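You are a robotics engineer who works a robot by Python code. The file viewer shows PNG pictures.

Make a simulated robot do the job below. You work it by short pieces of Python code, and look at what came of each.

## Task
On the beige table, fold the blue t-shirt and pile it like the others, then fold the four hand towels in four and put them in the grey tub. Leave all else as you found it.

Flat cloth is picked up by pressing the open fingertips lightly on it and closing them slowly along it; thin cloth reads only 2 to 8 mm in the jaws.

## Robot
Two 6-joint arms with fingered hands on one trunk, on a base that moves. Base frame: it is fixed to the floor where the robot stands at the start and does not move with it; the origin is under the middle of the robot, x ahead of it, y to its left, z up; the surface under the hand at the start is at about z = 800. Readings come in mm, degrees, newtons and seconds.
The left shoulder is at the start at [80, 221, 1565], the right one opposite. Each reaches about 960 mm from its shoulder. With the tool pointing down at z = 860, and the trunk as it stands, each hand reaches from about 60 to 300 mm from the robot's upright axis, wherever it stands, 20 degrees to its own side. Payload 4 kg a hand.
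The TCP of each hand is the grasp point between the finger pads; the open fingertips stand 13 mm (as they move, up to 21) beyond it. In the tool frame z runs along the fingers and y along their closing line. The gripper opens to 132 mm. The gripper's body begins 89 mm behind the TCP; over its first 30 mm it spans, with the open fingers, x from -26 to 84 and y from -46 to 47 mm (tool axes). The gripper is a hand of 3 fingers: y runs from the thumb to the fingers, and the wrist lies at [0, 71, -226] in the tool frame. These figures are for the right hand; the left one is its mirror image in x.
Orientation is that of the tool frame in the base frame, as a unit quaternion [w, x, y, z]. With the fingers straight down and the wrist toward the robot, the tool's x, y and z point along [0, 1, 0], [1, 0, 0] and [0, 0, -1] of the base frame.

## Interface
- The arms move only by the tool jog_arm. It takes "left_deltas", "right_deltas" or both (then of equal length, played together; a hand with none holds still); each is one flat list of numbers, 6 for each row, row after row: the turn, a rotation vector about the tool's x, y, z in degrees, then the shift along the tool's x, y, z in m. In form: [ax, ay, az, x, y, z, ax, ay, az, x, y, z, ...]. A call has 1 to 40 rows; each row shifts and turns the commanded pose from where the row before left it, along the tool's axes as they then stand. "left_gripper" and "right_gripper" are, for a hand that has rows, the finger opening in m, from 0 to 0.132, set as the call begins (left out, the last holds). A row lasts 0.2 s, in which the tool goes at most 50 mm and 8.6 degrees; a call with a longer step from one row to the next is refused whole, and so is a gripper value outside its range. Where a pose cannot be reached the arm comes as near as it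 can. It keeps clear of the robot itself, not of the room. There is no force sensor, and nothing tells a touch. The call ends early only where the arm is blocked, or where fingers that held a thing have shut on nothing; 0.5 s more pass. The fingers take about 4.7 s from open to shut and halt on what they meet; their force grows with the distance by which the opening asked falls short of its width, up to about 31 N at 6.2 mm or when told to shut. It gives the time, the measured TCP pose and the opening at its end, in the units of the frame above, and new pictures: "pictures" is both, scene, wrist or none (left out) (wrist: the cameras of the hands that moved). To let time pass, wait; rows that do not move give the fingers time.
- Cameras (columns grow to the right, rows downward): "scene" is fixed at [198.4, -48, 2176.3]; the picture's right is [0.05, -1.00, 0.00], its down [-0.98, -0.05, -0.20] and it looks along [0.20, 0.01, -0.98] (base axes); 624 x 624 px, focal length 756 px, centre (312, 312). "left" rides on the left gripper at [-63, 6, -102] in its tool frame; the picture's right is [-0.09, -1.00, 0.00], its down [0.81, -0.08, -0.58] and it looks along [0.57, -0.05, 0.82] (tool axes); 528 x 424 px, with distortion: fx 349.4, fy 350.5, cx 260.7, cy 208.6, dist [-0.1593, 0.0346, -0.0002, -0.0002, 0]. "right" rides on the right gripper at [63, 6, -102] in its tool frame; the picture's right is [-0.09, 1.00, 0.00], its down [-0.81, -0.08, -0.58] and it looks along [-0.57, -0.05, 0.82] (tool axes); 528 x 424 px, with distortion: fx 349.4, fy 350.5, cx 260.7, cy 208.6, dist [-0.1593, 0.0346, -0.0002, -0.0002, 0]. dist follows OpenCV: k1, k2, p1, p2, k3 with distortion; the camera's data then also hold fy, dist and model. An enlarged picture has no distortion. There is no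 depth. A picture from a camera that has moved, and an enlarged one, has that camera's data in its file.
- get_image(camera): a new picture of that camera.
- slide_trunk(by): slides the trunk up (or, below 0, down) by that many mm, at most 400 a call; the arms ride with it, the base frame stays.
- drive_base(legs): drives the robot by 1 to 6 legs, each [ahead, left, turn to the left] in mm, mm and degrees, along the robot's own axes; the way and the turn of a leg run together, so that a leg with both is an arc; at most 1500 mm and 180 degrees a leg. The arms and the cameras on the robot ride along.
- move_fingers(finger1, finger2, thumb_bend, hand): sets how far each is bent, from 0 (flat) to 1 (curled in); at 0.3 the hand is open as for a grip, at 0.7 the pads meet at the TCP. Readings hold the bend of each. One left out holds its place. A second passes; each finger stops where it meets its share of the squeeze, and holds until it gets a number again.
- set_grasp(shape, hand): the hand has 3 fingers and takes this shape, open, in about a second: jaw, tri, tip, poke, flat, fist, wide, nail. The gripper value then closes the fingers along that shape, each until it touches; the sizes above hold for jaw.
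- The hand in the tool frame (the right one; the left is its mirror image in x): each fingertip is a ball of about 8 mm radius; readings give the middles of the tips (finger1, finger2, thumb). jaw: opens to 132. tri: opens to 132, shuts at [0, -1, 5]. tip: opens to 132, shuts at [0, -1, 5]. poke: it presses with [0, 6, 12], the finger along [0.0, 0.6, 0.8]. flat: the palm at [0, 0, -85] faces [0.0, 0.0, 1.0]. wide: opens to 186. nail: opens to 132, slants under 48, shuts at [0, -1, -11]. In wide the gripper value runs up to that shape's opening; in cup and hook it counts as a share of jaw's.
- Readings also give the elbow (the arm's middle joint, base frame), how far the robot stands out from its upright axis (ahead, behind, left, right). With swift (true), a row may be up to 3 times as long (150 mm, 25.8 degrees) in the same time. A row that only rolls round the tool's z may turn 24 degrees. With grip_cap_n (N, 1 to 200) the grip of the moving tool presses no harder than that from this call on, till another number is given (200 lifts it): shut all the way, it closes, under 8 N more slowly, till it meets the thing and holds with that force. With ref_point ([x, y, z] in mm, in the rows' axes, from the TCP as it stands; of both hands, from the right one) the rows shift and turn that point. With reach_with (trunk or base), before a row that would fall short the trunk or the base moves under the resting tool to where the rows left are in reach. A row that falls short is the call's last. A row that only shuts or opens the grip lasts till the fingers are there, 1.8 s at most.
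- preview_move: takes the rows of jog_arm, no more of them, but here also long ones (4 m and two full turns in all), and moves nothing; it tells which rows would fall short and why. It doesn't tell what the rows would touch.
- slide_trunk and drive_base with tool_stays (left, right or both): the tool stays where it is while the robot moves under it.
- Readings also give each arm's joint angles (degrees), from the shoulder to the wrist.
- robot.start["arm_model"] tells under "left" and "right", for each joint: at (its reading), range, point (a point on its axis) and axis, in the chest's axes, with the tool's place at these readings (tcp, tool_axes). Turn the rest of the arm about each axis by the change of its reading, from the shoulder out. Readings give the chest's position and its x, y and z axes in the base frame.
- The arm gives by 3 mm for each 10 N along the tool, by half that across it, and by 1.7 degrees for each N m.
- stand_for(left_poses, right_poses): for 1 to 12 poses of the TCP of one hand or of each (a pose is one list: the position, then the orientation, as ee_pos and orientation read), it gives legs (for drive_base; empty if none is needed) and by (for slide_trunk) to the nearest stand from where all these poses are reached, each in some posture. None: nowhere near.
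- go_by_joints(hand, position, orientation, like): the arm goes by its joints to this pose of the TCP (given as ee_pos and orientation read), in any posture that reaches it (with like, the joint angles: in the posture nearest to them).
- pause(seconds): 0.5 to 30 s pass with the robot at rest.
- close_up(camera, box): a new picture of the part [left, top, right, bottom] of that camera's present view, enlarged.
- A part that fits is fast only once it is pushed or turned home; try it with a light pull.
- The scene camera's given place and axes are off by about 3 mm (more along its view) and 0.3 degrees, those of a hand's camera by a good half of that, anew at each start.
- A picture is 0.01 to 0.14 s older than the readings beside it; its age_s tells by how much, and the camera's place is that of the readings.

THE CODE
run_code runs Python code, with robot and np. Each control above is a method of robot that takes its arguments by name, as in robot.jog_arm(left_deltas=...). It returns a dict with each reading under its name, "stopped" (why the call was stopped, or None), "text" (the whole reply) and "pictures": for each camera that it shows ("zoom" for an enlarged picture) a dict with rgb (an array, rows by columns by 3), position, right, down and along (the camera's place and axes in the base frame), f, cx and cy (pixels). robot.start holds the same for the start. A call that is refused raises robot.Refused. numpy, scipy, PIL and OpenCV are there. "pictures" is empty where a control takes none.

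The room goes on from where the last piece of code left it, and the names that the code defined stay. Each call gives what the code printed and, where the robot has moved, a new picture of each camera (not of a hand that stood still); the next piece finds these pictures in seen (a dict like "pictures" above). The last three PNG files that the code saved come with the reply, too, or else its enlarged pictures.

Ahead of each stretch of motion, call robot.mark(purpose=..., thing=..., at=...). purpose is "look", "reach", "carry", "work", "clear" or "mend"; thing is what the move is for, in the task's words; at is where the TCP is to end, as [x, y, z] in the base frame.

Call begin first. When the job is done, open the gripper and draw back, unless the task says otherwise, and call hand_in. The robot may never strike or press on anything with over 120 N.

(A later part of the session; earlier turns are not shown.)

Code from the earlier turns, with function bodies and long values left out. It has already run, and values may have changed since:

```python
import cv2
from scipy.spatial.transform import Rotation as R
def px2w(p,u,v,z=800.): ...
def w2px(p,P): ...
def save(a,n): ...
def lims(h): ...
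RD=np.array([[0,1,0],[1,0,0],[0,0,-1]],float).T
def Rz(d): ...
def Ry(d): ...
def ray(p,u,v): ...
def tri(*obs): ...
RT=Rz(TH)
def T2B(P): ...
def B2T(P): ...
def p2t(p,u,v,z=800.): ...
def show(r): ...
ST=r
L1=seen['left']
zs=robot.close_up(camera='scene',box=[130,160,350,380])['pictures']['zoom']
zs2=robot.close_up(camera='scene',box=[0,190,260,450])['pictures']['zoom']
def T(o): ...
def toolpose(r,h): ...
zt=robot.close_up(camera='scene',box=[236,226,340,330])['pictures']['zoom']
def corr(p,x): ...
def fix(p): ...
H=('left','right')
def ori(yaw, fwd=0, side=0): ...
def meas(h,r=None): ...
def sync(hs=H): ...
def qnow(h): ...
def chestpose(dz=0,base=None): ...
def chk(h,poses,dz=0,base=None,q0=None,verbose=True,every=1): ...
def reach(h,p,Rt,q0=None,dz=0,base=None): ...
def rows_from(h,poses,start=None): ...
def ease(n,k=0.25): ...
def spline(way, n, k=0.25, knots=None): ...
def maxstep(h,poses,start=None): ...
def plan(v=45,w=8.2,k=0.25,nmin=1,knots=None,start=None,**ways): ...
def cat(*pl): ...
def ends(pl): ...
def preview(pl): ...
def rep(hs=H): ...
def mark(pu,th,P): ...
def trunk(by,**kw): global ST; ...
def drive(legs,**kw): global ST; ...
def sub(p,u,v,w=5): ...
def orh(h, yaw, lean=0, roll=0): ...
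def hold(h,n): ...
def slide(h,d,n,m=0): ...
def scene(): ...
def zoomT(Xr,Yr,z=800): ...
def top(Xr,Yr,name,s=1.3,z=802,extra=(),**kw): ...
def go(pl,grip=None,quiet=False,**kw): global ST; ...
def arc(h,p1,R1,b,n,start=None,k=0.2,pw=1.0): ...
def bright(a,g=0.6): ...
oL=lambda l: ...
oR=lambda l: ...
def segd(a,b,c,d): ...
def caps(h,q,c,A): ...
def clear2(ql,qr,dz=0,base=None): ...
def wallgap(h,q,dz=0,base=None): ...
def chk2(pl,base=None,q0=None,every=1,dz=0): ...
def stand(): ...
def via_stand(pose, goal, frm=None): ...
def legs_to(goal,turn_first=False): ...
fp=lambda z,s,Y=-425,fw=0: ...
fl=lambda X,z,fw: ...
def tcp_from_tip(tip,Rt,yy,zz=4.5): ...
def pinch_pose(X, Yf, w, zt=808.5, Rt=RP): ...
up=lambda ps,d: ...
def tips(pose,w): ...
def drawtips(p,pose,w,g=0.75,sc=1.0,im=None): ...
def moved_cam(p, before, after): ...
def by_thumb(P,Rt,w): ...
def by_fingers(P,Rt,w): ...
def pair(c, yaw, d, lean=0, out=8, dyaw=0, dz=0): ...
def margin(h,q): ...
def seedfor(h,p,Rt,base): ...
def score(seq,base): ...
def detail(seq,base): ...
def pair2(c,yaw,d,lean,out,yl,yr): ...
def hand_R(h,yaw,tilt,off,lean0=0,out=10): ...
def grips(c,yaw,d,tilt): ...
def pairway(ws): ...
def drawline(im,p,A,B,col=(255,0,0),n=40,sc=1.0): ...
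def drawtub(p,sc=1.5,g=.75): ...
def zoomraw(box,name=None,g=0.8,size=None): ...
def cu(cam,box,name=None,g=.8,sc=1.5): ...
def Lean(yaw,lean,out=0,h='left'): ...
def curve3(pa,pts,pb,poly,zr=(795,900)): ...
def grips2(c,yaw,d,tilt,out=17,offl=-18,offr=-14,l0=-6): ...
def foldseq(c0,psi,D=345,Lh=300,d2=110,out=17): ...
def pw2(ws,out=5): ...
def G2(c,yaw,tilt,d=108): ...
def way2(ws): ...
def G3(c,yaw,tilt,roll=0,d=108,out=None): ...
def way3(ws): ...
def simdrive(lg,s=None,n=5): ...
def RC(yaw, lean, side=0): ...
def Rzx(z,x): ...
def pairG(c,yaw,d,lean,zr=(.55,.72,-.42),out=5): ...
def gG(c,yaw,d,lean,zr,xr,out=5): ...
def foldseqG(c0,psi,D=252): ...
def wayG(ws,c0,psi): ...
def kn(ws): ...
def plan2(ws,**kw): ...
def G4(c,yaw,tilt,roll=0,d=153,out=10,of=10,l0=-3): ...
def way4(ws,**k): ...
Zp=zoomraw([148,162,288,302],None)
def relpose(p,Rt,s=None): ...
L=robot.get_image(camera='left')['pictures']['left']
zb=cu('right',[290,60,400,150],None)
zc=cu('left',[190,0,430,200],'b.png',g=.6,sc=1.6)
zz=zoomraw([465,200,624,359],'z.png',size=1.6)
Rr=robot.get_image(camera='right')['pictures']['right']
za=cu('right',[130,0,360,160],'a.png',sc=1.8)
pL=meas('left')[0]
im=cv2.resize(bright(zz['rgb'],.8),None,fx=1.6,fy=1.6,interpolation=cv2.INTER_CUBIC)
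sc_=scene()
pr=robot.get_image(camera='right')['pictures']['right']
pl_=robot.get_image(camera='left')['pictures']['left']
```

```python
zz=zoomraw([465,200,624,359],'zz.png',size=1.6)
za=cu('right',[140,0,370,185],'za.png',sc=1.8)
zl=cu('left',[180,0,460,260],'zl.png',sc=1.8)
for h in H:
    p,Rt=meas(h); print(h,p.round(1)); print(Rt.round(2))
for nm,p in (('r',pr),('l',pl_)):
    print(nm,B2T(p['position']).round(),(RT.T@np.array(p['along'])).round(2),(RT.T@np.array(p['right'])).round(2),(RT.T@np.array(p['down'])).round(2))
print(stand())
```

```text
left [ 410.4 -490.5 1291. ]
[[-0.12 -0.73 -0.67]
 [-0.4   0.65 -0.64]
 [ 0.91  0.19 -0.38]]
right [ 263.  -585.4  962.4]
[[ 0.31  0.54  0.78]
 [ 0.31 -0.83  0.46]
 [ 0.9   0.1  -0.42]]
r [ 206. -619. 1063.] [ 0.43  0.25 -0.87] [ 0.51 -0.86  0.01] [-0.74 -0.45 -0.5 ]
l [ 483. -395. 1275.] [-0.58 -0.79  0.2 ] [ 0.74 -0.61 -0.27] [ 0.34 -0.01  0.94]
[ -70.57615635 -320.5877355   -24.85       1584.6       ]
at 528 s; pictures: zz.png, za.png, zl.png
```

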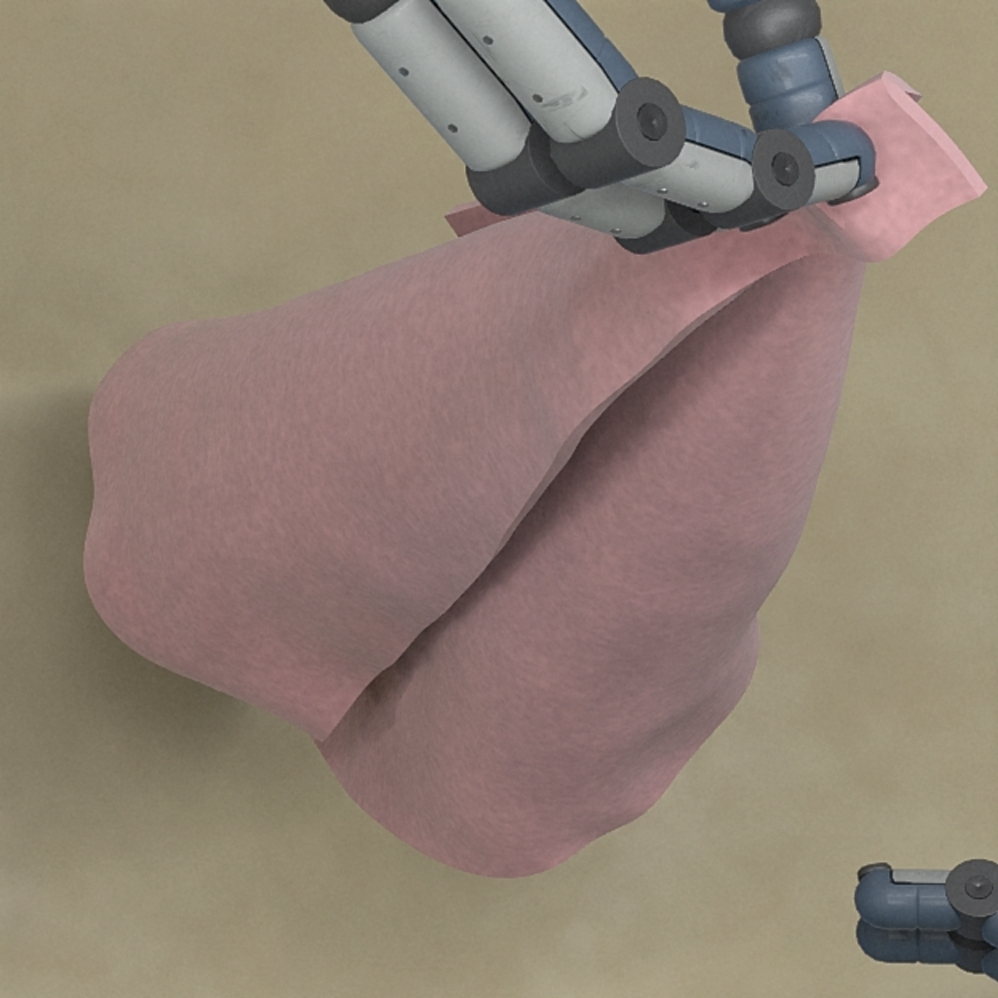

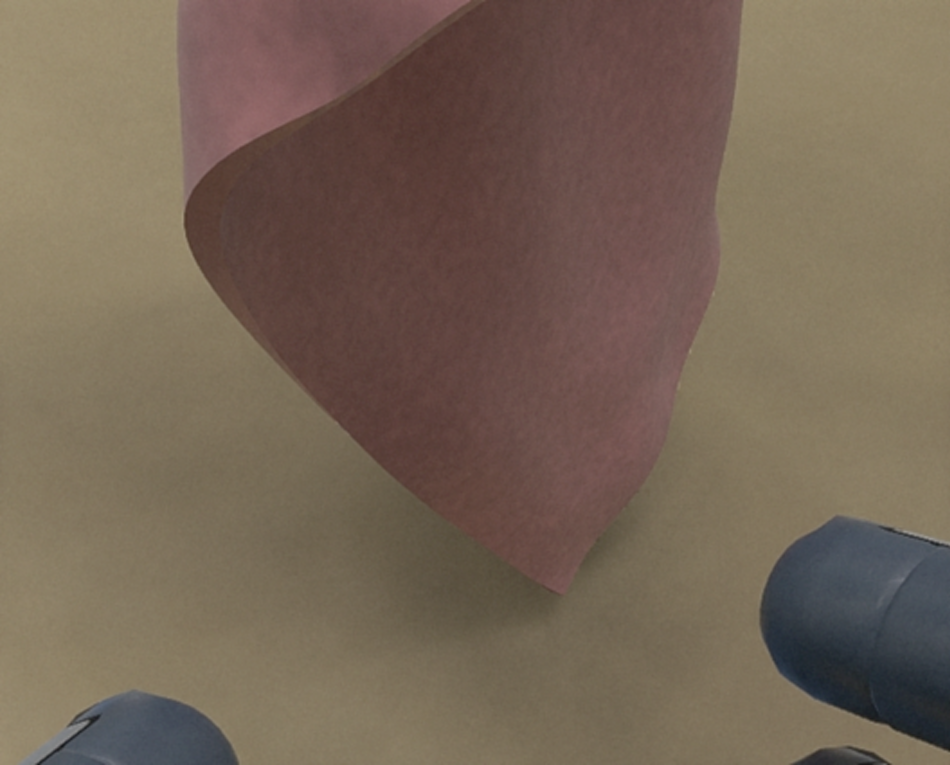

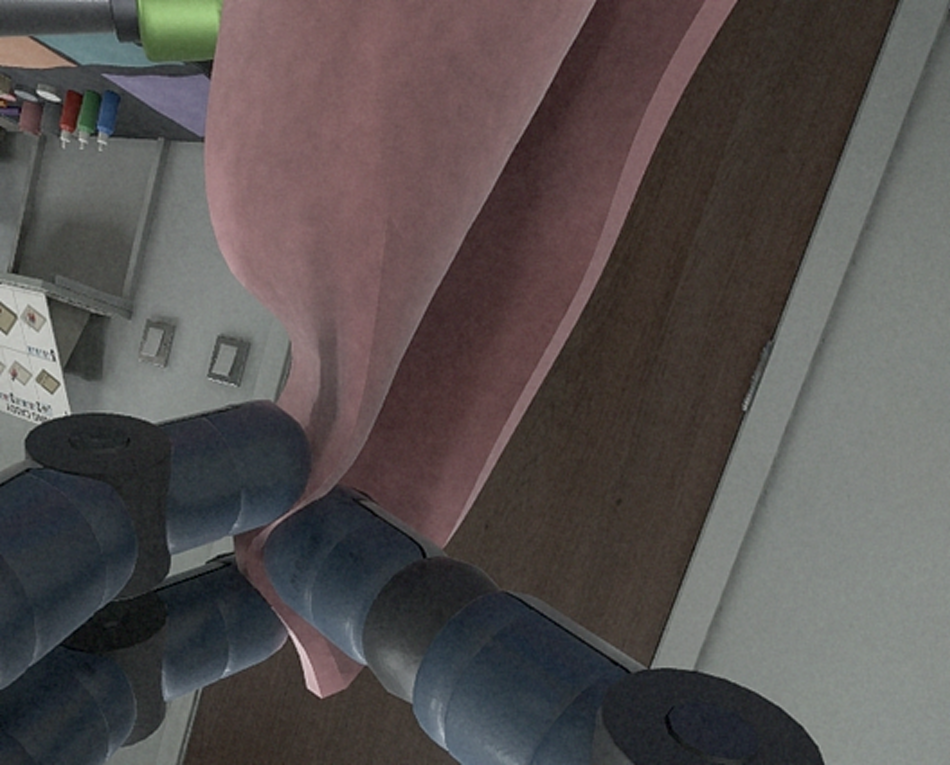

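```python
pL,RL=meas('left'); base=stand()
print(lims('left'),lims('right'))
for nm,px in (('c1',(323,740)),('c2',(445,215)),('nearbot',(520,878)),('right',(760,650)),('left',(85,560)),('far',(165,325))):
    print(nm,[ (B2T(px2w(zz,px[0]/1.6,px[1]/1.6,z)).round().astype(int).tolist(), round(float(np.linalg.norm(B2T(px2w(zz,px[0]/1.6,px[1]/1.6,z))-pL)))) for z in (860,900,950,1000,1040)])
# left camera edge rays -> plane, crossing with corner-2 ray
for px in ((445,545),(520,420),(600,270),(660,130),(735,0)):
    o,d=ray(zl,px[0]/1.8,px[1]/1.8); print(px,(RT.T@d).round(3))
o1,d1=ray(zl,445/1.8,545/1.8); o2,d2=ray(zl,735/1.8,0); n=np.cross(d1,d2); n/=np.linalg.norm(n)
for nm,px in (('c1',(323,740)),('c2',(445,215))):
    print(nm,[round(float((px2w(zz,px[0]/1.6,px[1]/1.6,z)-o1)@n)) for z in (860,900,950,1000,1040)])
q=qnow('left')
for sgn in (-1,1):
    qq=q.copy()
    for psi in range(0,260 if sgn>0 else 110,15):
        qq,e=reach('left',pL,Rz(sgn*psi)@RL,qq); print(sgn*psi,'e%.0f'%e,qq.round().astype(int))
```

```text
[[-107.  107.]
 [ -66.  124.]
 [   2.  147.]
 [-164.  164.]
 [-115.  115.]
 [-172.  172.]] [[-107.  107.]
 [ -66.  124.]
 [   2.  147.]
 [-164.  164.]
 [-115.  115.]
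 [-172.  172.]]
c1 [([372, -508, 860], 433), ([366, -496, 900], 394), ([359, -480, 950], 345), ([352, -464, 1000], 298), ([346, -452, 1040], 262)]
c2 [([516, -581, 860], 453), ([506, -566, 900], 410), ([493, -548, 950], 356), ([481, -529, 1000], 302), ([470, -514, 1040], 259)]
nearbot [([323, -553, 860], 444), ([319, -539, 900], 405), ([313, -522, 950], 356), ([308, -504, 1000], 309), ([304, -491, 1040], 273)]
right [([374, -637, 860], 457), ([368, -620, 900], 414), ([361, -600, 950], 362), ([354, -579, 1000], 310), ([348, -563, 1040], 269)]
left [([435, -454, 860], 433), ([428, -443, 900], 394), ([418, -430, 950], 346), ([409, -416, 1000], 300), ([401, -405, 1040], 265)]
far [([499, -493, 860], 440), ([489, -481, 900], 399), ([477, -466, 950], 348), ([465, -451, 1000], 299), ([456, -439, 1040], 260)]
(445, 545) [ 0.473  0.878 -0.075]
(520, 420) [-0.443 -0.894 -0.069]
(600, 270) [-0.408 -0.886 -0.222]
(660, 130) [-0.383 -0.859 -0.341]
(735, 0) [-0.345 -0.832 -0.435]
c1 [119, 123, 127, 132, 135]
c2 [-40, -31, -21, -10, -2]
0 e0 [   5   15  108   61  -90 -149]
-15 e0 [   4   23   97   67  -99 -158]
-30 e0 [   1   30   85   71 -107 -166]
-45 e11 [  -3   36   75   72 -115 -172]
-60 e74 [  -7   37   74   75 -115 -172]
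-75 e138 [ -11   37   73   77 -115 -172]
-90 e78 [ -17   72    2   43 -115  133]
-105 e115 [ -21   72    2   34 -115  124]
0 e0 [   5   15  108   61  -90 -149]
15 e0 [   5    8  118   51  -82 -140]
30 e0 [   3    0  128   38  -73 -129]
45 e0 [  -3   -7  135   20  -65 -113]
60 e0 [-13 -11 139  -6 -62 -91]
75 e0 [-26 -12 140 -32 -69 -69]
90 e0 [-37  -9 137 -52 -84 -53]
105 e0 [-45  -3 131 -66 -99 -44]
120 e0 [ -49    5  122  -76 -113  -38]
135 e46 [ -47    7  115  -79 -115  -30]
150 e104 [ -43    9  109  -81 -115  -23]
165 e163 [ -40   11  104  -81 -115  -16]
180 e223 [ -36   12   99  -79 -115   -7]
195 e282 [ -33   16   89  -70 -115   12]
210 e176 [ -34   68    2   -5 -115   87]
225 e166 [ -31   70    2    9 -115  100]
240 e145 [ -26   71    2   23 -115  113]
255 e115 [ -21   72    2   34 -115  124]
at 528 s; pictures: none, as the robot has not moved
```

```python
print(ST['text'])
def transport(R0,R1):
    # twist about the vertical that the hanging cloth gets when the tool goes from R0 to R1
    g0=R0.T@[0,0,-1.]; g1=R1.T@[0,0,-1.]; ax=np.cross(g0,g1); a=np.arctan2(np.linalg.norm(ax),g0@g1)
    Q=R.from_rotvec(ax/max(np.linalg.norm(ax),1e-9)*a).as_matrix(); M=R1@Q@R0.T
    return np.degrees(np.arctan2(M[1,0],M[0,0])),np.degrees(a)
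res=[]
for P in ([380,-400,1291],[400,-330,1291]):
  for yaw in (-30,0,30,60):
    for lean in (15,30,45,60):
        for roll in (0,25,50,75):
            R1=Lean(yaw,lean,0)@Rz(roll); tw,dg=transport(RL,R1); az=(15+tw+180)%360-180
            q,e=reach('left',P,R1,seedfor('left',P,R1,base),base=base)
            if e<1 and margin('left',q)>2 and (az<-100 or az>165): res.append((round(dg),P,yaw,lean,roll,round(az),q.round().astype(int).tolist(),(R1.T@[0,0,-1.]).round(2).tolist()))
for r in sorted(res)[:25]: print(r)
print(transport(RL,Lean(-15,68,5)))
```

```text
t: 526.3
left_ee_pos: [513.9, -380.7, 1291.0]
left_orientation: [-0.514, -0.472, 0.683, -0.216]
left_width: 0.0
left_shape: jaw
left_bend: [0.71, 0.71, 0.7]
left_fingertips: [[-12.7, 4.7, 5.1], [12.8, 5.1, 5.0], [0.4, -5.5, 3.6]]
left_joint angles: [5.2, 14.8, 0.0, 109.0, 60.5, -90.4, -148.8]
left_elbow: [259.0, -140.0, 1232.0]
right_ee_pos: [392.8, -507.5, 962.4]
right_orientation: [-0.175, 0.764, 0.358, 0.508]
right_width: 48.0
right_shape: jaw
right_bend: [0.56, 0.56, 0.55]
right_fingertips: [[12.3, 31.5, 5.2], [-12.2, 31.8, 4.9], [0.0, -32.9, 3.1]]
right_joint angles: [17.4, -9.3, 0.0, 81.0, 59.1, -105.7, -15.8]
right_elbow: [21.0, -548.0, 1209.0]
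left joints allow a turn about the tool's z of: [20.0, -40.0]
right joints allow a turn about the tool's z of: [180.0, -150.0]
trunk travel left (down, up): [-837.0, 3.0]
robot x, y, heading: [6.5, -328.2, -11.3]
stands out: [600.0, 290.0, 320.0, 360.0]
chest position: [8.4, -327.7, 1584.6]
chest axes: [[0.9809, -0.1945, -0.0019], [0.1945, 0.9809, 0.0], [0.0018, -0.0004, 1.0]]
(np.float64(150.8157966737018), np.float64(73.26677823052616))
at 528 s; pictures: none, as the robot has not moved
```

```python
for P in ([380,-400,1291],[330,-330,1270],[400,-250,1270]):
  print(P)
  for yaw in (-30,-15,0,20,40):
    o=''
    for lean,roll in ((30,0),(45,0),(60,0),(75,0),(45,40),(70,40),(70,80),(90,80)):
        R1=Lean(yaw,lean,0)@Rz(roll); tw,dg=transport(RL,R1); az=(15+tw)%360
        q,e=reach('left',P,R1,seedfor('left',P,R1,base),base=base)
        o+=f"L{lean}r{roll}: az{az:.0f} e{e:.0f} J6 {q[4]:.0f} | "
    print(yaw,o)
```

```text
[380, -400, 1291]
-30 L30r0: az180 e150 J6 -115 | L45r0: az170 e87 J6 -115 | L60r0: az161 e33 J6 -115 | L75r0: az150 e27 J6 -94 | L45r40: az143 e77 J6 -115 | L70r40: az135 e8 J6 -108 | L70r80: az120 e0 J6 -97 | L90r80: az121 e0 J6 -86 | 
-15 L30r0: az195 e148 J6 -115 | L45r0: az185 e91 J6 -115 | L60r0: az176 e35 J6 -115 | L75r0: az165 e4 J6 -106 | L45r40: az158 e104 J6 -115 | L70r40: az150 e20 J6 -115 | L70r80: az135 e0 J6 -113 | L90r80: az136 e0 J6 -105 | 
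0 L30r0: az210 e145 J6 -115 | L45r0: az200 e98 J6 -115 | L60r0: az191 e50 J6 -115 | L75r0: az180 e2 J6 -115 | L45r40: az173 e134 J6 -115 | L70r40: az165 e61 J6 -115 | L70r80: az150 e45 J6 -115 | L90r80: az151 e17 J6 -115 | 
20 L30r0: az230 e139 J6 -115 | L45r0: az220 e109 J6 -115 | L60r0: az211 e75 J6 -115 | L75r0: az200 e38 J6 -115 | L45r40: az193 e173 J6 -115 | L70r40: az185 e117 J6 -115 | L70r80: az170 e119 J6 -115 | L90r80: az171 e91 J6 -115 | 
40 L30r0: az250 e132 J6 -115 | L45r0: az240 e120 J6 -115 | L60r0: az231 e101 J6 -115 | L75r0: az220 e78 J6 -115 | L45r40: az213 e205 J6 -115 | L70r40: az205 e173 J6 -115 | L70r80: az190 e194 J6 -115 | L90r80: az191 e166 J6 -115 | 
[330, -330, 1270]
-30 L30r0: az180 e132 J6 -115 | L45r0: az170 e89 J6 -115 | L60r0: az161 e80 J6 -108 | L75r0: az150 e59 J6 -69 | L45r40: az143 e77 J6 -115 | L70r40: az135 e45 J6 -102 | L70r80: az120 e12 J6 -102 | L90r80: az121 e0 J6 -98 | 
-15 L30r0: az195 e130 J6 -115 | L45r0: az185 e86 J6 -115 | L60r0: az176 e61 J6 -115 | L75r0: az165 e42 J6 -95 | L45r40: az158 e91 J6 -115 | L70r40: az150 e25 J6 -115 | L70r80: az135 e13 J6 -115 | L90r80: az136 e1 J6 -115 | 
0 L30r0: az210 e127 J6 -115 | L45r0: az200 e85 J6 -115 | L60r0: az191 e46 J6 -115 | L75r0: az180 e15 J6 -112 | L45r40: az173 e114 J6 -115 | L70r40: az165 e57 J6 -115 | L70r80: az150 e60 J6 -115 | L90r80: az151 e44 J6 -115 | 
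20 L30r0: az230 e121 J6 -115 | L45r0: az220 e91 J6 -115 | L60r0: az211 e62 J6 -115 | L75r0: az200 e36 J6 -115 | L45r40: az193 e151 J6 -115 | L70r40: az185 e113 J6 -115 | L70r80: az170 e126 J6 -115 | L90r80: az171 e107 J6 -115 | 
40 L30r0: az250 e116 J6 -115 | L45r0: az240 e105 J6 -115 | L60r0: az231 e93 J6 -115 | L75r0: az220 e79 J6 -115 | L45r40: az213 e185 J6 -115 | L70r40: az205 e167 J6 -115 | L70r80: az190 e194 J6 -115 | L90r80: az191 e175 J6 -115 | 
[400, -250, 1270]
-30 L30r0: az180 e131 J6 -115 | L45r0: az170 e79 J6 -115 | L60r0: az161 e56 J6 -115 | L75r0: az150 e43 J6 -83 | L45r40: az143 e56 J6 -115 | L70r40: az135 e51 J6 -67 | L70r80: az120 e25 J6 -55 | L90r80: az121 e0 J6 -40 | 
-15 L30r0: az195 e132 J6 -115 | L45r0: az185 e79 J6 -115 | L60r0: az176 e63 J6 -112 | L75r0: az165 e50 J6 -71 | L45r40: az158 e62 J6 -115 | L70r40: az150 e40 J6 -93 | L70r80: az135 e10 J6 -89 | L90r80: az136 e0 J6 -82 | 
0 L30r0: az210 e131 J6 -115 | L45r0: az200 e79 J6 -115 | L60r0: az191 e50 J6 -115 | L75r0: az180 e37 J6 -90 | L45r40: az173 e80 J6 -115 | L70r40: az165 e15 J6 -114 | L70r80: az150 e0 J6 -110 | L90r80: az151 e0 J6 -105 | 
20 L30r0: az230 e128 J6 -115 | L45r0: az220 e82 J6 -115 | L60r0: az211 e37 J6 -115 | L75r0: az200 e1 J6 -112 | L45r40: az193 e115 J6 -115 | L70r40: az185 e54 J6 -115 | L70r80: az170 e52 J6 -115 | L90r80: az171 e32 J6 -115 | 
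40 L30r0: az250 e123 J6 -115 | L45r0: az240 e93 J6 -115 | L60r0: az231 e62 J6 -115 | L75r0: az220 e32 J6 -115 | L45r40: az213 e154 J6 -115 | L70r40: az205 e110 J6 -115 | L70r80: az190 e120 J6 -115 | L90r80: az191 e99 J6 -115 |
at 528 s; pictures: none, as the robot has not moved
```

```python
def RU(az,dip,roll=0):  # right hand, x up, z toward azimuth az, dipping by dip
    z=Rz(az)@[np.cos(np.radians(dip)),0,-np.sin(np.radians(dip))]; return Rzx(z,(0,0,1))@Rz(roll)
res=[]
for X in (400,460,520,580):
  for Y in (-300,-380,-460):
    P=np.array([X,Y,1291.])
    for yaw in (-10,5,20,35):
      for lean,roll in ((75,80),(88,80),(80,55),(90,55)):
        R1=Lean(yaw,lean,0)@Rz(roll); tw,dg=transport(RL,R1); al=15+tw
        ql,e=reach('left',P,R1,seedfor('left',P,R1,base),base=base); ml=margin('left',ql)-e
        if ml<2: continue
        P3=P+Rz(tw)@[62,-27,-258]; G=P3-18*(Rz(al)@[1,0,0])+[0,0,28]
        for dip in (10,25):
            Rr=RU(al-180,dip); pre=G-90*Rr[:,2]
            m=99;gap=999
            for pp in (G,pre):
                qr,e=reach('right',pp,Rr,qnow('right'),base=base); m=min(m,margin('right',qr)-e); gap=min(gap,clear2(ql,qr,base=base))
            res.append((round(min(m,ml)),round(gap),X,Y,yaw,lean,roll,round(dg),round(al),dip,ql.round().astype(int).tolist(),qr.round().astype(int).tolist()))
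res=[r for r in res if r[0]>2 and r[1]>15]
print(len(res))
for r in sorted(res,key=lambda r:-min(r[0]*4,r[1]))[:30]: print(r)
```

```text
0
at 528 s; pictures: none, as the robot has not moved
```

```python
res=[]
for X in (400,460,520,580):
  for Y in (-300,-400):
    P=np.array([X,Y,1291.])
    for yaw in (-20,-5,10):
        lean,roll=85,75
        R1=Lean(yaw,lean,0)@Rz(roll); tw,dg=transport(RL,R1); al=15+tw
        ql,e=reach('left',P,R1,seedfor('left',P,R1,base),base=base); ml=margin('left',ql)-e
        P3=P+Rz(tw)@[62,-27,-258]; G=P3-18*(Rz(al)@[1,0,0])+[0,0,28]
        Rr=RU(al-180+10,20)
        qr,e=reach('right',G,Rr,qnow('right'),base=base)
        print(X,Y,yaw,'al',round(al),'ml',round(ml),ql.round().astype(int).tolist(),'G',G.round().astype(int).tolist(),'mr',round(margin('right',qr)-e),qr.round().astype(int).tolist(),'gap',round(clear2(ql,qr,base=base)))
```

```text
400 -300 -20 al 132 ml 4 [-37, -35, 143, -74, -86, -12] G [408, -246, 1061] mr 29 [-78, 18, 61, 101, 48, 14] gap 58
400 -300 -5 al 147 ml 8 [-43, -24, 138, -82, -107, -12] G [394, -246, 1061] mr 31 [-76, 7, 76, 107, 33, 3] gap 17
400 -300 10 al 162 ml -24 [-40, -16, 131, -87, -115, -13] G [380, -249, 1061] mr 35 [-72, -1, 86, 128, 16, -22] gap 6
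400 -400 -20 al 132 ml 14 [-48, -18, 133, -79, -98, -16] G [408, -346, 1061] mr 38 [-69, 5, 78, 106, 41, 6] gap 25
400 -400 -5 al 147 ml 1 [-50, -9, 125, -86, -114, -15] G [394, -346, 1061] mr 41 [-66, -4, 89, 116, 24, -8] gap -2
400 -400 10 al 162 ml -50 [-45, -4, 119, -89, -115, -13] G [380, -349, 1061] mr 49 [-58, -11, 95, 1, -10, 102] gap 12
460 -300 -20 al 132 ml 7 [-20, -28, 140, -67, -73, -20] G [468, -246, 1061] mr 34 [-73, 26, 48, 96, 43, 20] gap 36
460 -300 -5 al 147 ml 13 [-30, -19, 134, -77, -95, -16] G [454, -246, 1061] mr 37 [-70, 14, 67, 106, 27, 4] gap 30
460 -300 10 al 162 ml 3 [-33, -10, 126, -85, -112, -15] G [440, -249, 1061] mr 22 [-65, 6, 78, 142, 11, -38] gap 0
460 -400 -20 al 132 ml 17 [-36, -14, 130, -73, -87, -19] G [468, -346, 1061] mr 43 [-64, 12, 69, 104, 35, 7] gap 38
460 -400 -5 al 147 ml 10 [-40, -5, 122, -82, -105, -16] G [454, -346, 1061] mr 44 [-60, 3, 81, 120, 19, -14] gap 9
460 -400 10 al 162 ml -16 [-40, 2, 113, -87, -115, -14] G [440, -349, 1061] mr 54 [-53, -3, 88, 29, -11, 74] gap 3
520 -300 -20 al 132 ml 12 [-10, -20, 135, -60, -65, -27] G [528, -246, 1061] mr 11 [-68, 41, 23, 81, 39, 37] gap -8
520 -300 -5 al 147 ml 18 [-20, -13, 129, -73, -87, -20] G [514, -246, 1061] mr 42 [-65, 23, 54, 98, 21, 11] gap 19
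520 -300 10 al 162 ml 11 [-24, -4, 121, -82, -104, -16] G [500, -249, 1061] mr 1 [-61, 14, 67, 163, 6, -59] gap 10
520 -400 -20 al 132 ml 22 [-26, -9, 125, -69, -79, -23] G [528, -346, 1061] mr 44 [-60, 22, 56, 99, 30, 12] gap 22
520 -400 -5 al 147 ml 18 [-31, -1, 117, -78, -97, -17] G [514, -346, 1061] mr 43 [-56, 12, 70, 121, 14, -15] gap 21
520 -400 10 al 162 ml 3 [-33, 8, 107, -85, -112, -14] G [500, -349, 1061] mr 58 [-49, 5, 78, 47, -13, 55] gap 6
580 -300 -20 al 132 ml 19 [-3, -11, 128, -55, -61, -33] G [588, -246, 1061] mr -28 [-64, 48, 12, 73, 33, 45] gap -33
580 -300 -5 al 147 ml 25 [-12, -6, 122, -69, -80, -22] G [574, -246, 1061] mr 21 [-61, 35, 33, 71, 18, 38] gap -11
580 -300 10 al 162 ml 17 [-17, 2, 114, -79, -98, -17] G [560, -249, 1061] mr 41 [-57, 23, 53, 52, -2, 51] gap -1
580 -400 -20 al 132 ml 28 [-18, -3, 119, -64, -73, -26] G [588, -346, 1061] mr 22 [-56, 35, 34, 82, 27, 31] gap -7
580 -400 -5 al 147 ml 25 [-24, 4, 111, -75, -90, -18] G [574, -346, 1061] mr 44 [-52, 21, 56, 108, 9, -3] gap 8
580 -400 10 al 162 ml 9 [-27, 13, 101, -82, -106, -13] G [560, -349, 1061] mr 54 [-46, 15, 66, 64, -14, 37] gap 12
at 528 s; pictures: none, as the robot has not moved
```

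```python
def gaps(ql,qr):
    c,A=chestpose(0,base); a=caps('left',ql,c,A); b=caps('right',qr,c,A)
    g=[(round(segd(x[0],x[1],y[0],y[1])-x[2]-y[2]),i,j) for i,x in enumerate(a) for j,y in enumerate(b)]; return sorted(g)[:2]
res=[]
for X,Y in ((400,-330),(430,-400),(470,-340),(470,-450),(400,-470),(520,-420)):
    P=np.array([X,Y,1291.])
    for yaw in (-35,-25,-15):
      for lean,roll in ((70,75),(72,50),(75,25)):
        R1=Lean(yaw,lean,0)@Rz(roll); tw,dg=transport(RL,R1); al=15+tw
        ql,e=reach('left',P,R1,seedfor('left',P,R1,base),base=base); ml=margin('left',ql)-e
        if ml<2: continue
        P3=P+Rz(tw)@[62,-27,-258]; G=P3-18*(Rz(al)@[1,0,0])+[0,0,28]
        for dl,dip in ((10,5),(25,5),(10,18),(25,18)):
            Rr=RU(al-180+dl,dip); m=99; gap=(999,)
            for pp in (G,G-90*Rr[:,2]):
                qr,e=reach('right',pp,Rr,[-60,10,70,100,35,5],base=base); m=min(m,margin('right',qr)-e); gap=min(gap,gaps(ql,qr)[0])
            res.append((round(ml),round(m),gap,X,Y,yaw,lean,roll,'dg',round(dg),'al',round(al),dl,dip,ql.round().astype(int).tolist(),qr.round().astype(int).tolist()))
for r in sorted(res,key=lambda r:-min(r[0]*8,r[1]*8,r[2][0]))[:30]: print(r)
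```

```text
(12, 16, (96, 1, 3), 470, -450, -25, 75, 25, 'dg', 51, 'al', 144, 25, 5, [-28, -3, 135, -32, -103, -2], [-57, -12, 88, 16, 11, 78])
(11, 43, (105, 1, 3), 520, -420, -15, 75, 25, 'dg', 51, 'al', 154, 25, 5, [-22, 2, 130, -34, -104, 1], [-48, -8, 84, 121, -19, -30])
(9, 43, (73, 1, 3), 470, -450, -35, 75, 25, 'dg', 51, 'al', 134, 25, 5, [-22, -5, 138, -23, -97, -13], [-64, -6, 82, 65, 22, 32])
(10, 17, (65, 1, 3), 520, -420, -15, 72, 50, 'dg', 27, 'al', 146, 25, 5, [-26, 3, 127, -51, -105, -20], [-56, -5, 80, -2, 10, 95])
(14, 8, (81, 1, 3), 520, -420, -25, 75, 25, 'dg', 51, 'al', 144, 25, 5, [-17, -1, 133, -26, -99, -9], [-57, -4, 79, 15, 11, 79])
(11, 50, (62, 1, 3), 520, -420, -15, 75, 25, 'dg', 51, 'al', 154, 25, 18, [-22, 2, 130, -34, -104, 1], [-47, -9, 97, 57, -22, 43])
(12, 44, (60, 1, 3), 520, -420, -35, 75, 25, 'dg', 51, 'al', 134, 25, 5, [-11, -3, 135, -16, -95, -20], [-63, 3, 72, 61, 22, 35])
(12, 44, (59, 1, 3), 470, -450, -25, 72, 50, 'dg', 27, 'al', 136, 25, 5, [-32, -2, 132, -49, -103, -22], [-63, -7, 83, 61, 20, 35])
(8, 33, (57, 1, 3), 400, -470, -35, 72, 50, 'dg', 27, 'al', 126, 25, 5, [-41, -8, 139, -48, -102, -23], [-74, -9, 85, 79, 39, 21])
(11, 45, (56, 1, 3), 520, -420, -15, 75, 25, 'dg', 51, 'al', 154, 10, 5, [-22, 2, 130, -34, -104, 1], [-62, -2, 78, 51, 16, 44])
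(12, 46, (52, 1, 3), 470, -450, -25, 75, 25, 'dg', 51, 'al', 144, 25, 18, [-28, -3, 135, -32, -103, -2], [-55, -14, 101, 2, -11, 100])
(16, 45, (50, 1, 3), 520, -420, -25, 72, 50, 'dg', 27, 'al', 136, 25, 5, [-21, -1, 131, -43, -97, -28], [-62, 2, 73, 58, 19, 38])
(6, 35, (60, 1, 3), 470, -340, -15, 72, 50, 'dg', 27, 'al', 146, 25, 5, [-23, -11, 141, -49, -103, -22], [-72, -3, 79, 58, 19, 38])
(12, 38, (48, 1, 3), 470, -450, -25, 75, 25, 'dg', 51, 'al', 144, 10, 5, [-28, -3, 135, -32, -103, -2], [-69, -4, 80, 74, 31, 25])
(6, 44, (68, 1, 3), 470, -450, -15, 75, 25, 'dg', 51, 'al', 154, 10, 5, [-33, 1, 131, -39, -109, 7], [-63, -11, 87, 53, 17, 42])
(6, 43, (104, 1, 7), 470, -450, -15, 75, 25, 'dg', 51, 'al', 154, 25, 5, [-33, 1, 131, -39, -109, 7], [-46, -17, 91, 121, -21, -31])
(6, 43, (70, 1, 5), 470, -450, -15, 75, 25, 'dg', 51, 'al', 154, 25, 18, [-33, 1, 131, -39, -109, 7], [-45, -17, 104, 61, -23, 37])
(6, 36, (94, 1, 3), 400, -470, -35, 75, 25, 'dg', 51, 'al', 134, 25, 5, [-36, -9, 141, -31, -102, -3], [-71, -16, 91, 70, 29, 28])
(6, 32, (49, 1, 3), 400, -470, -35, 75, 25, 'dg', 51, 'al', 134, 25, 18, [-36, -9, 141, -31, -102, -3], [-68, -18, 104, 117, 25, -11])
(6, 31, (65, 1, 3), 400, -470, -25, 75, 25, 'dg', 51, 'al', 144, 10, 5, [-42, -5, 138, -39, -109, 7], [-76, -13, 88, 77, 37, 22])
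(6, 9, (102, 1, 7), 400, -470, -25, 75, 25, 'dg', 51, 'al', 144, 25, 5, [-42, -5, 138, -39, -109, 7], [-63, -22, 95, 34, 15, 61])
(6, 10, (68, 1, 5), 400, -470, -25, 75, 25, 'dg', 51, 'al', 144, 25, 18, [-42, -5, 138, -39, -109, 7], [-60, -24, 109, 154, 10, -51])
(6, 29, (47, 1, 3), 400, -470, -35, 75, 25, 'dg', 51, 'al', 134, 10, 5, [-36, -9, 141, -31, -102, -3], [-78, -4, 80, 83, 49, 18])
(11, 39, (45, 1, 3), 470, -450, -35, 72, 50, 'dg', 27, 'al', 126, 25, 5, [-26, -5, 136, -40, -95, -31], [-68, 1, 75, 75, 33, 24])
(8, 33, (44, 1, 3), 430, -400, -15, 70, 75, 'dg', 4, 'al', 137, 25, 5, [-40, -7, 135, -72, -107, -36], [-74, -7, 83, 72, 29, 26])
(10, 44, (44, 1, 3), 470, -450, -15, 70, 75, 'dg', 4, 'al', 137, 25, 5, [-38, 2, 125, -70, -105, -36], [-63, -8, 84, 58, 18, 38])
(10, 33, (41, 1, 3), 400, -470, -25, 70, 75, 'dg', 4, 'al', 127, 25, 5, [-48, -4, 132, -70, -105, -37], [-74, -10, 86, 78, 38, 22])
(13, 38, (41, 1, 3), 520, -420, -35, 72, 50, 'dg', 27, 'al', 126, 25, 5, [-15, -3, 134, -33, -90, -38], [-66, 10, 63, 70, 32, 29])
(5, 32, (60, 1, 3), 430, -400, -25, 72, 50, 'dg', 27, 'al', 136, 25, 5, [-33, -11, 142, -49, -103, -22], [-75, -6, 82, 73, 30, 25])
(5, 32, (69, 1, 3), 430, -400, -15, 75, 25, 'dg', 51, 'al', 154, 10, 5, [-34, -9, 141, -40, -110, 8], [-75, -10, 86, 71, 28, 27])
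at 528 s; pictures: none, as the robot has not moved
```

```python
out=[]
for k,v in list(globals().items()):
    if isinstance(v,dict) and 'rgb' in v and 'position' in v:
        im=v['rgb'].astype(int); pink=((im[...,0]-im[...,1]>22)&(abs(im[...,1]-im[...,2])<14)).mean()
        if pink>0.03: out.append((k,B2T(v['position']).round().astype(int).tolist(),round(v['f']),round(pink,2)))
for o in out: print(o)
import glob,os
fs=sorted(glob.glob('*.png'),key=os.path.getmtime)[-14:]; print(os.getcwd(),fs)
```

```text
('p', [483, -395, 1275], 349, np.float64(0.05))
('L1', [576, -180, 1018], 349, np.float64(0.18))
('zl', [483, -395, 1275], 515, np.float64(0.18))
('zs', [182, -93, 2176], 2144, np.float64(0.19))
('zs2', [182, -93, 2176], 1814, np.float64(0.12))
('zt', [182, -93, 2176], 4536, np.float64(0.09))
('zz', [183, -94, 2176], 2967, np.float64(0.35))
('V1', [183, -94, 2176], 1512, np.float64(0.05))
('L', [390, -327, 1319], 349, np.float64(0.06))
('Zp', [183, -94, 2176], 3370, np.float64(0.51))
('Rg', [395, 231, 1104], 349, np.float64(0.04))
('za', [206, -619, 1063], 736, np.float64(0.32))
('zb', [233, -466, 1001], 1514, np.float64(0.77))
('zc', [393, -253, 1274], 670, np.float64(0.31))
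('pr', [206, -619, 1063], 349, np.float64(0.06))
('pl_', [483, -395, 1275], 349, np.float64(0.05))
/workdir/runs/start0 ['c.png', 'old.png', 'g.png', 'hands.png', 'o.png', 'b.png', 'a.png', 'z.png', 's.png', 'r.png', 'l.png', 'zz.png', 'za.png', 'zl.png']
at 528 s; pictures: none, as the robot has not moved
```

```python
def tile(ps,h=500):
    return np.hstack([cv2.resize(bright(p['rgb'],.8),(int(p['rgb'].shape[1]*h/p['rgb'].shape[0]),h),interpolation=cv2.INTER_CUBIC) for p in ps])
save(tile([zs,zs2,zt]),'a.png'); save(tile([L,zc,zb]),'b.png'); save(tile([L1,Zp]),'c.png')
```

```text
at 528 s; pictures: a.png, b.png, c.png
```

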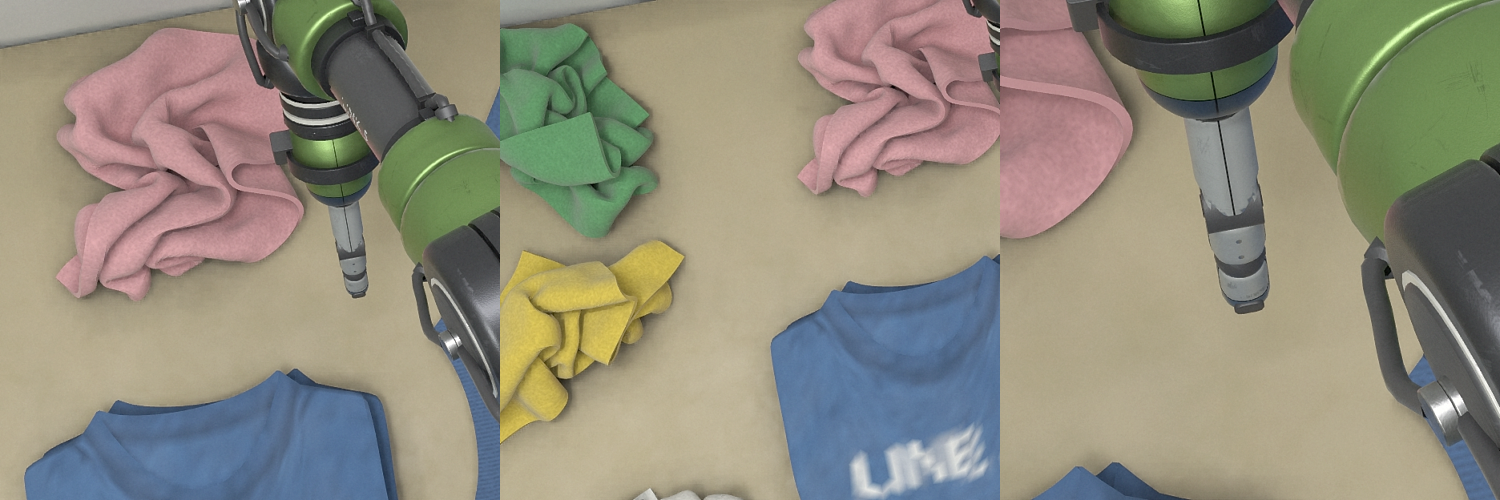

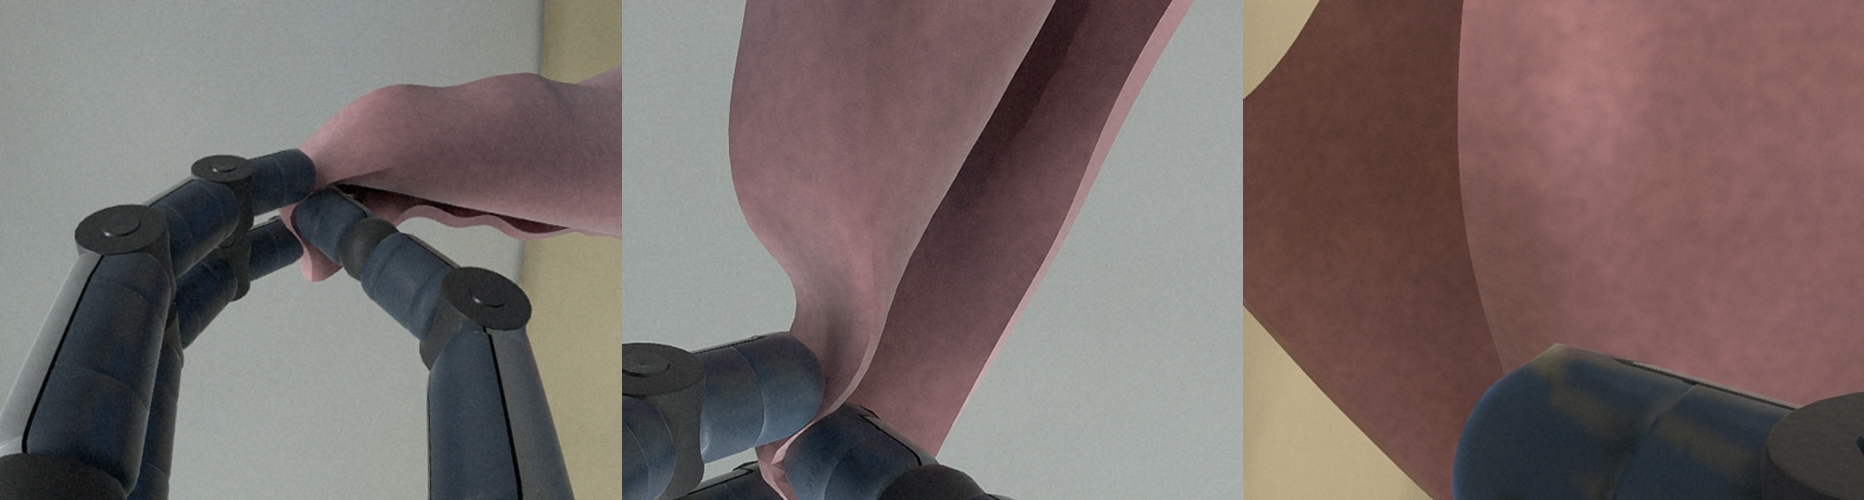

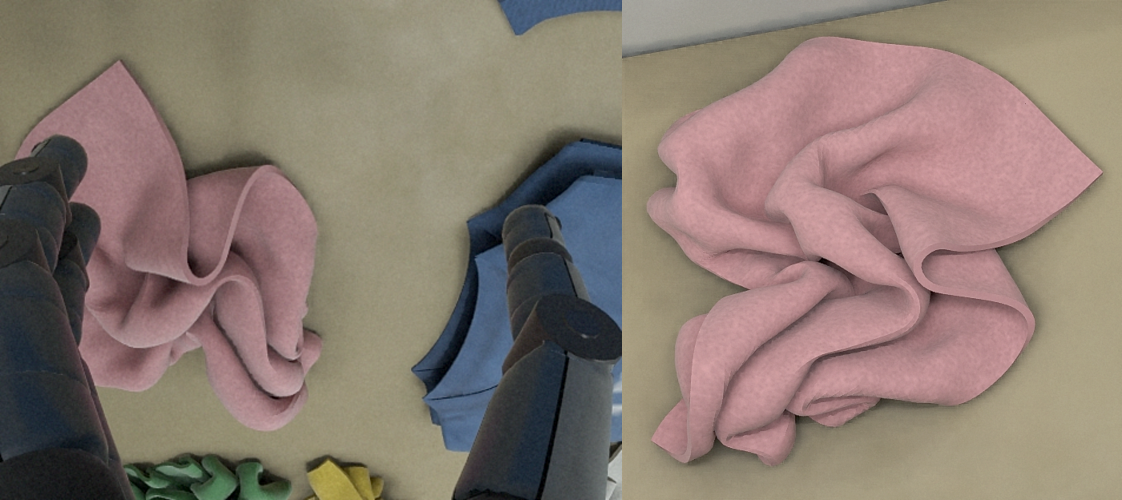

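```python
sync(); pL,RL=meas('left'); pR,RR_=meas('right')
R1=Lean(-10,76,0)@Rz(20); P1=np.array([500,-430,1291.]); print(transport(RL,R1))
def mid(f):
    return Rz(-131+f*121)@Ry(-(68+8*f))@RD@Rz(78-58*f)
print(np.degrees(R.from_matrix(mid(0)@RL.T).magnitude()),np.degrees(R.from_matrix(mid(1)@R1.T).magnitude()))
ws={'left':[(pL+(P1-pL)*f**0.7,mid(f)) for f in (1/3,2/3)]+[(P1,R1)],
    'right':[(np.array([265,-545,1005.]),RU(24,24)),(np.array([290,-465,1055.]),RU(14,22)),(np.array([330,-388,1090.]),RU(4,21))]}
pl=plan2(ws,w=6.5); chk2(pl,every=3); r=preview(pl)
```

```text
(np.float64(145.7758499717287), np.float64(55.560428271744755))
5.171322001168523 0.0
0 [412, -489, 1291] e0 [6, 15, 109, 60, -89, -148] wall210 | [263, -585, 964] e0 [17, -9, 81, 59, -105, -15] wall492 gap 282
3 [422, -483, 1291] e0 [7, 11, 114, 54, -86, -139] wall232 | [263, -580, 972] e0 [16, -11, 83, 62, -104, -12] wall492 gap 284
6 [436, -473, 1291] e0 [8, 5, 122, 43, -81, -124] wall257 | [264, -567, 986] e0 [15, -14, 88, 65, -102, -7] wall491 gap 285
9 [450, -464, 1291] e0 [6, 0, 129, 27, -79, -105] wall282 | [265, -549, 1002] e0 [11, -17, 93, 69, -98, -2] wall490 gap 282
12 [461, -457, 1291] e0 [2, -4, 134, 13, -78, -84] wall294 | [269, -525, 1020] e0 [5, -21, 99, 72, -89, 2] wall486 gap 273
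15 [470, -450, 1291] e0 [-5, -7, 137, -3, -81, -60] wall284 | [280, -491, 1041] e0 [-6, -25, 104, 75, -76, 8] wall475 gap 215
18 [480, -444, 1291] e0 [-14, -6, 138, -17, -89, -37] wall275 | [293, -459, 1058] e0 [-18, -26, 108, 76, -60, 14] wall462 gap 163
21 [489, -438, 1291] e0 [-21, -4, 135, -28, -95, -14] wall266 | [307, -428, 1073] e0 [-31, -26, 110, 73, -46, 22] wall448 gap 131
24 [496, -433, 1291] e0 [-26, 0, 131, -34, -103, 4] wall259 | [322, -402, 1085] e0 [-40, -24, 110, 66, -34, 32] wall433 gap 87
27 [500, -430, 1291] e0 [-28, 3, 129, -36, -107, 13] wall255 | [330, -388, 1090] e0 [-45, -22, 110, 61, -29, 39] wall425 gap 59
28 rows: every row is in reach
left fingertips at the last pose, as now bent (base frame): [[593.0, -313.0, 1290.0], [594.0, -291.0, 1298.0], [590.0, -299.0, 1285.0]]
right fingertips at the last pose, as now bent (base frame): [[429.0, -327.0, 1100.0], [421.0, -330.0, 1077.0], [405.0, -267.0, 1089.0]]
at 528 s; pictures: scene
```

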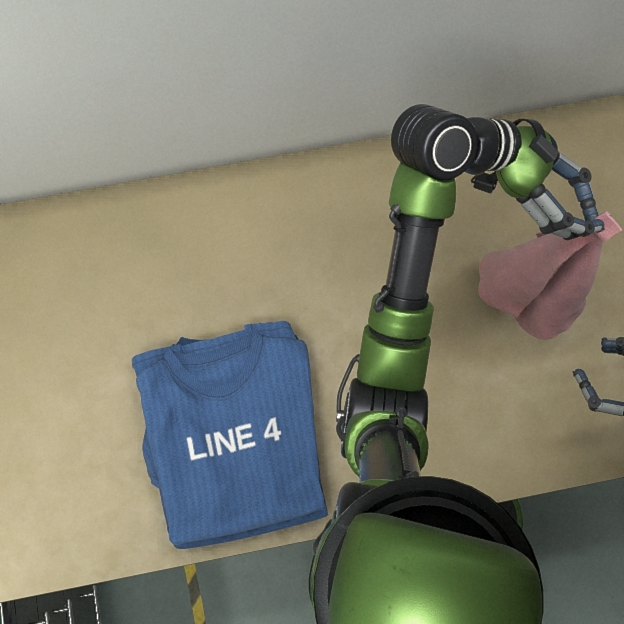

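```python
mark('reach','pink hand towel',[330,-388,1090])
r=go(pl,grip={'right':56},pictures='both')
R1p=r['pictures']['right']; L1p=r['pictures']['left']
save(cv2.resize(bright(R1p['rgb'],.8),None,fx=1.8,fy=1.8,interpolation=cv2.INTER_CUBIC),'r.png')
zz=zoomraw([430,150,624,344],'zz.png',size=1.4)
```

```text
t=533.6 left at [ 500.7 -430.4 1291. ] d [ 0.7 -0.4  0. ] ang 0.1 w 0.0 q [ -28    2  129  -37 -107   13] tipz [1281.8, 1290.7, 1277.2] cz 1584.6
t=533.6 right at [ 329.4 -387.8 1089.9] d [-0.6  0.2 -0.1] ang 0.4 w 55.8 q [-46 -23 110  61 -28  39] tipz [1091.7, 1068.2, 1080.1] cz 1584.6
at 534 s; pictures: scene, right, left, r.png, zz.png
```

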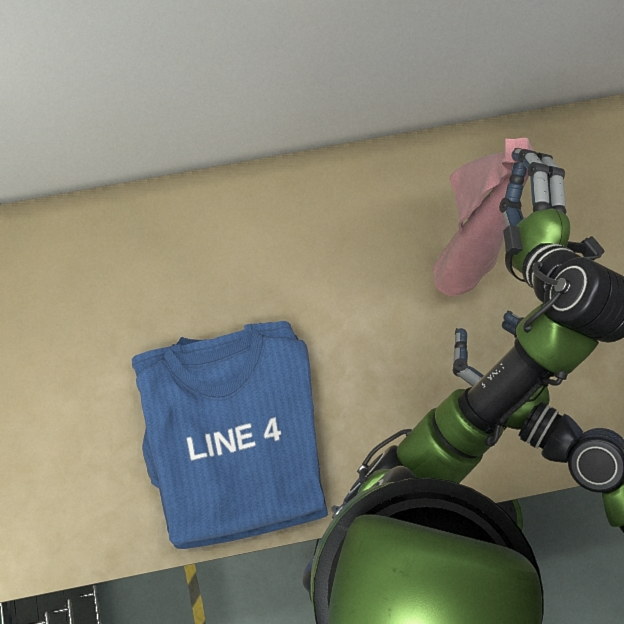

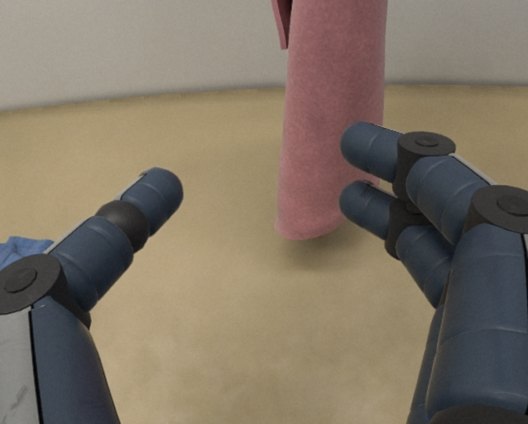

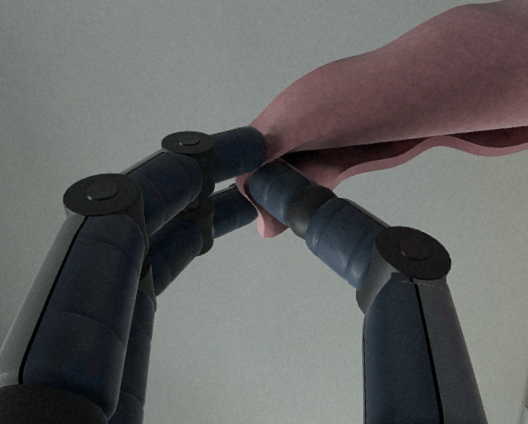

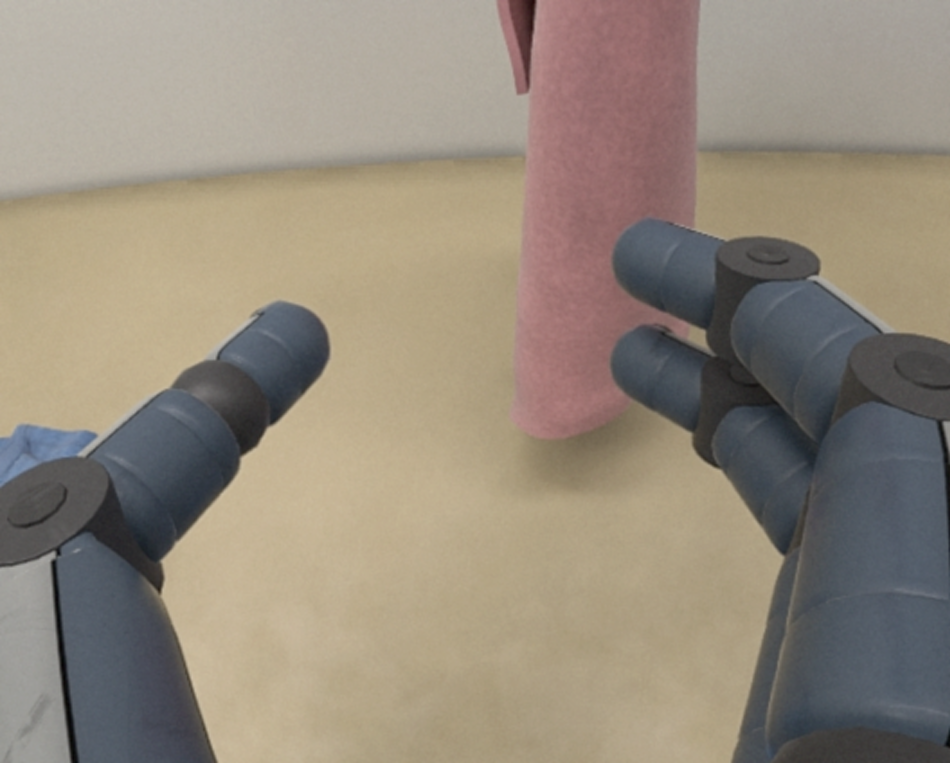

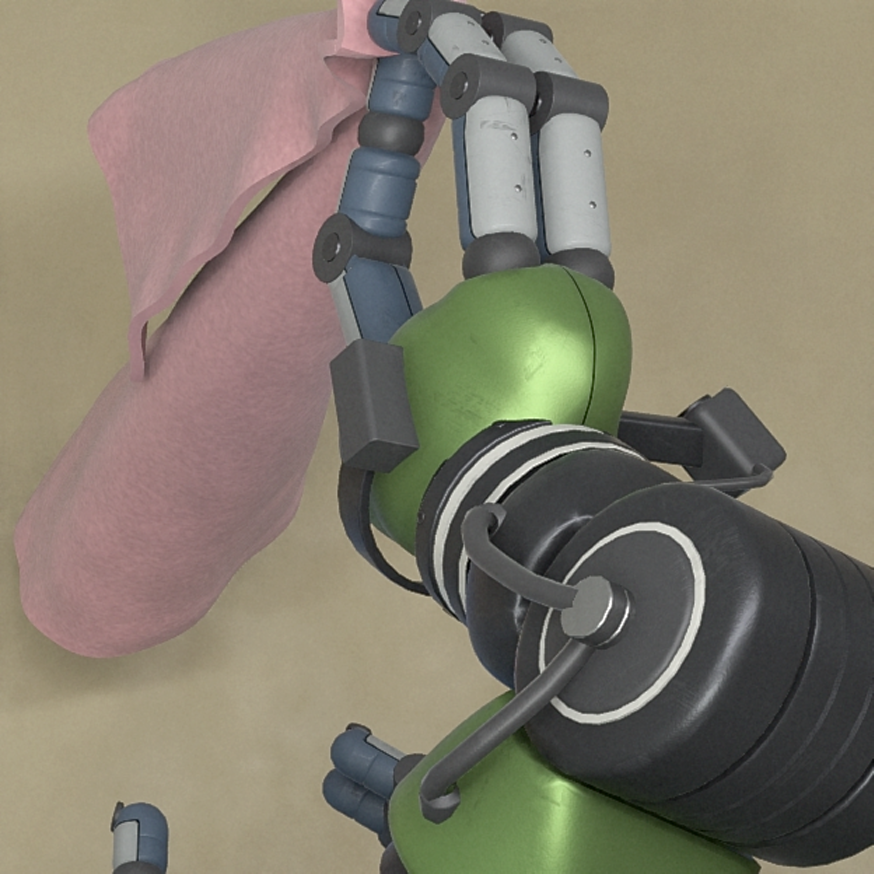

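```python
zz=zoomraw([432,160,512,240],'zz.png',size=1.5)
za=cu('right',[240,0,340,80],'za.png',sc=1.8)
```

```text
at 534 s; pictures: zz.png, za.png
```

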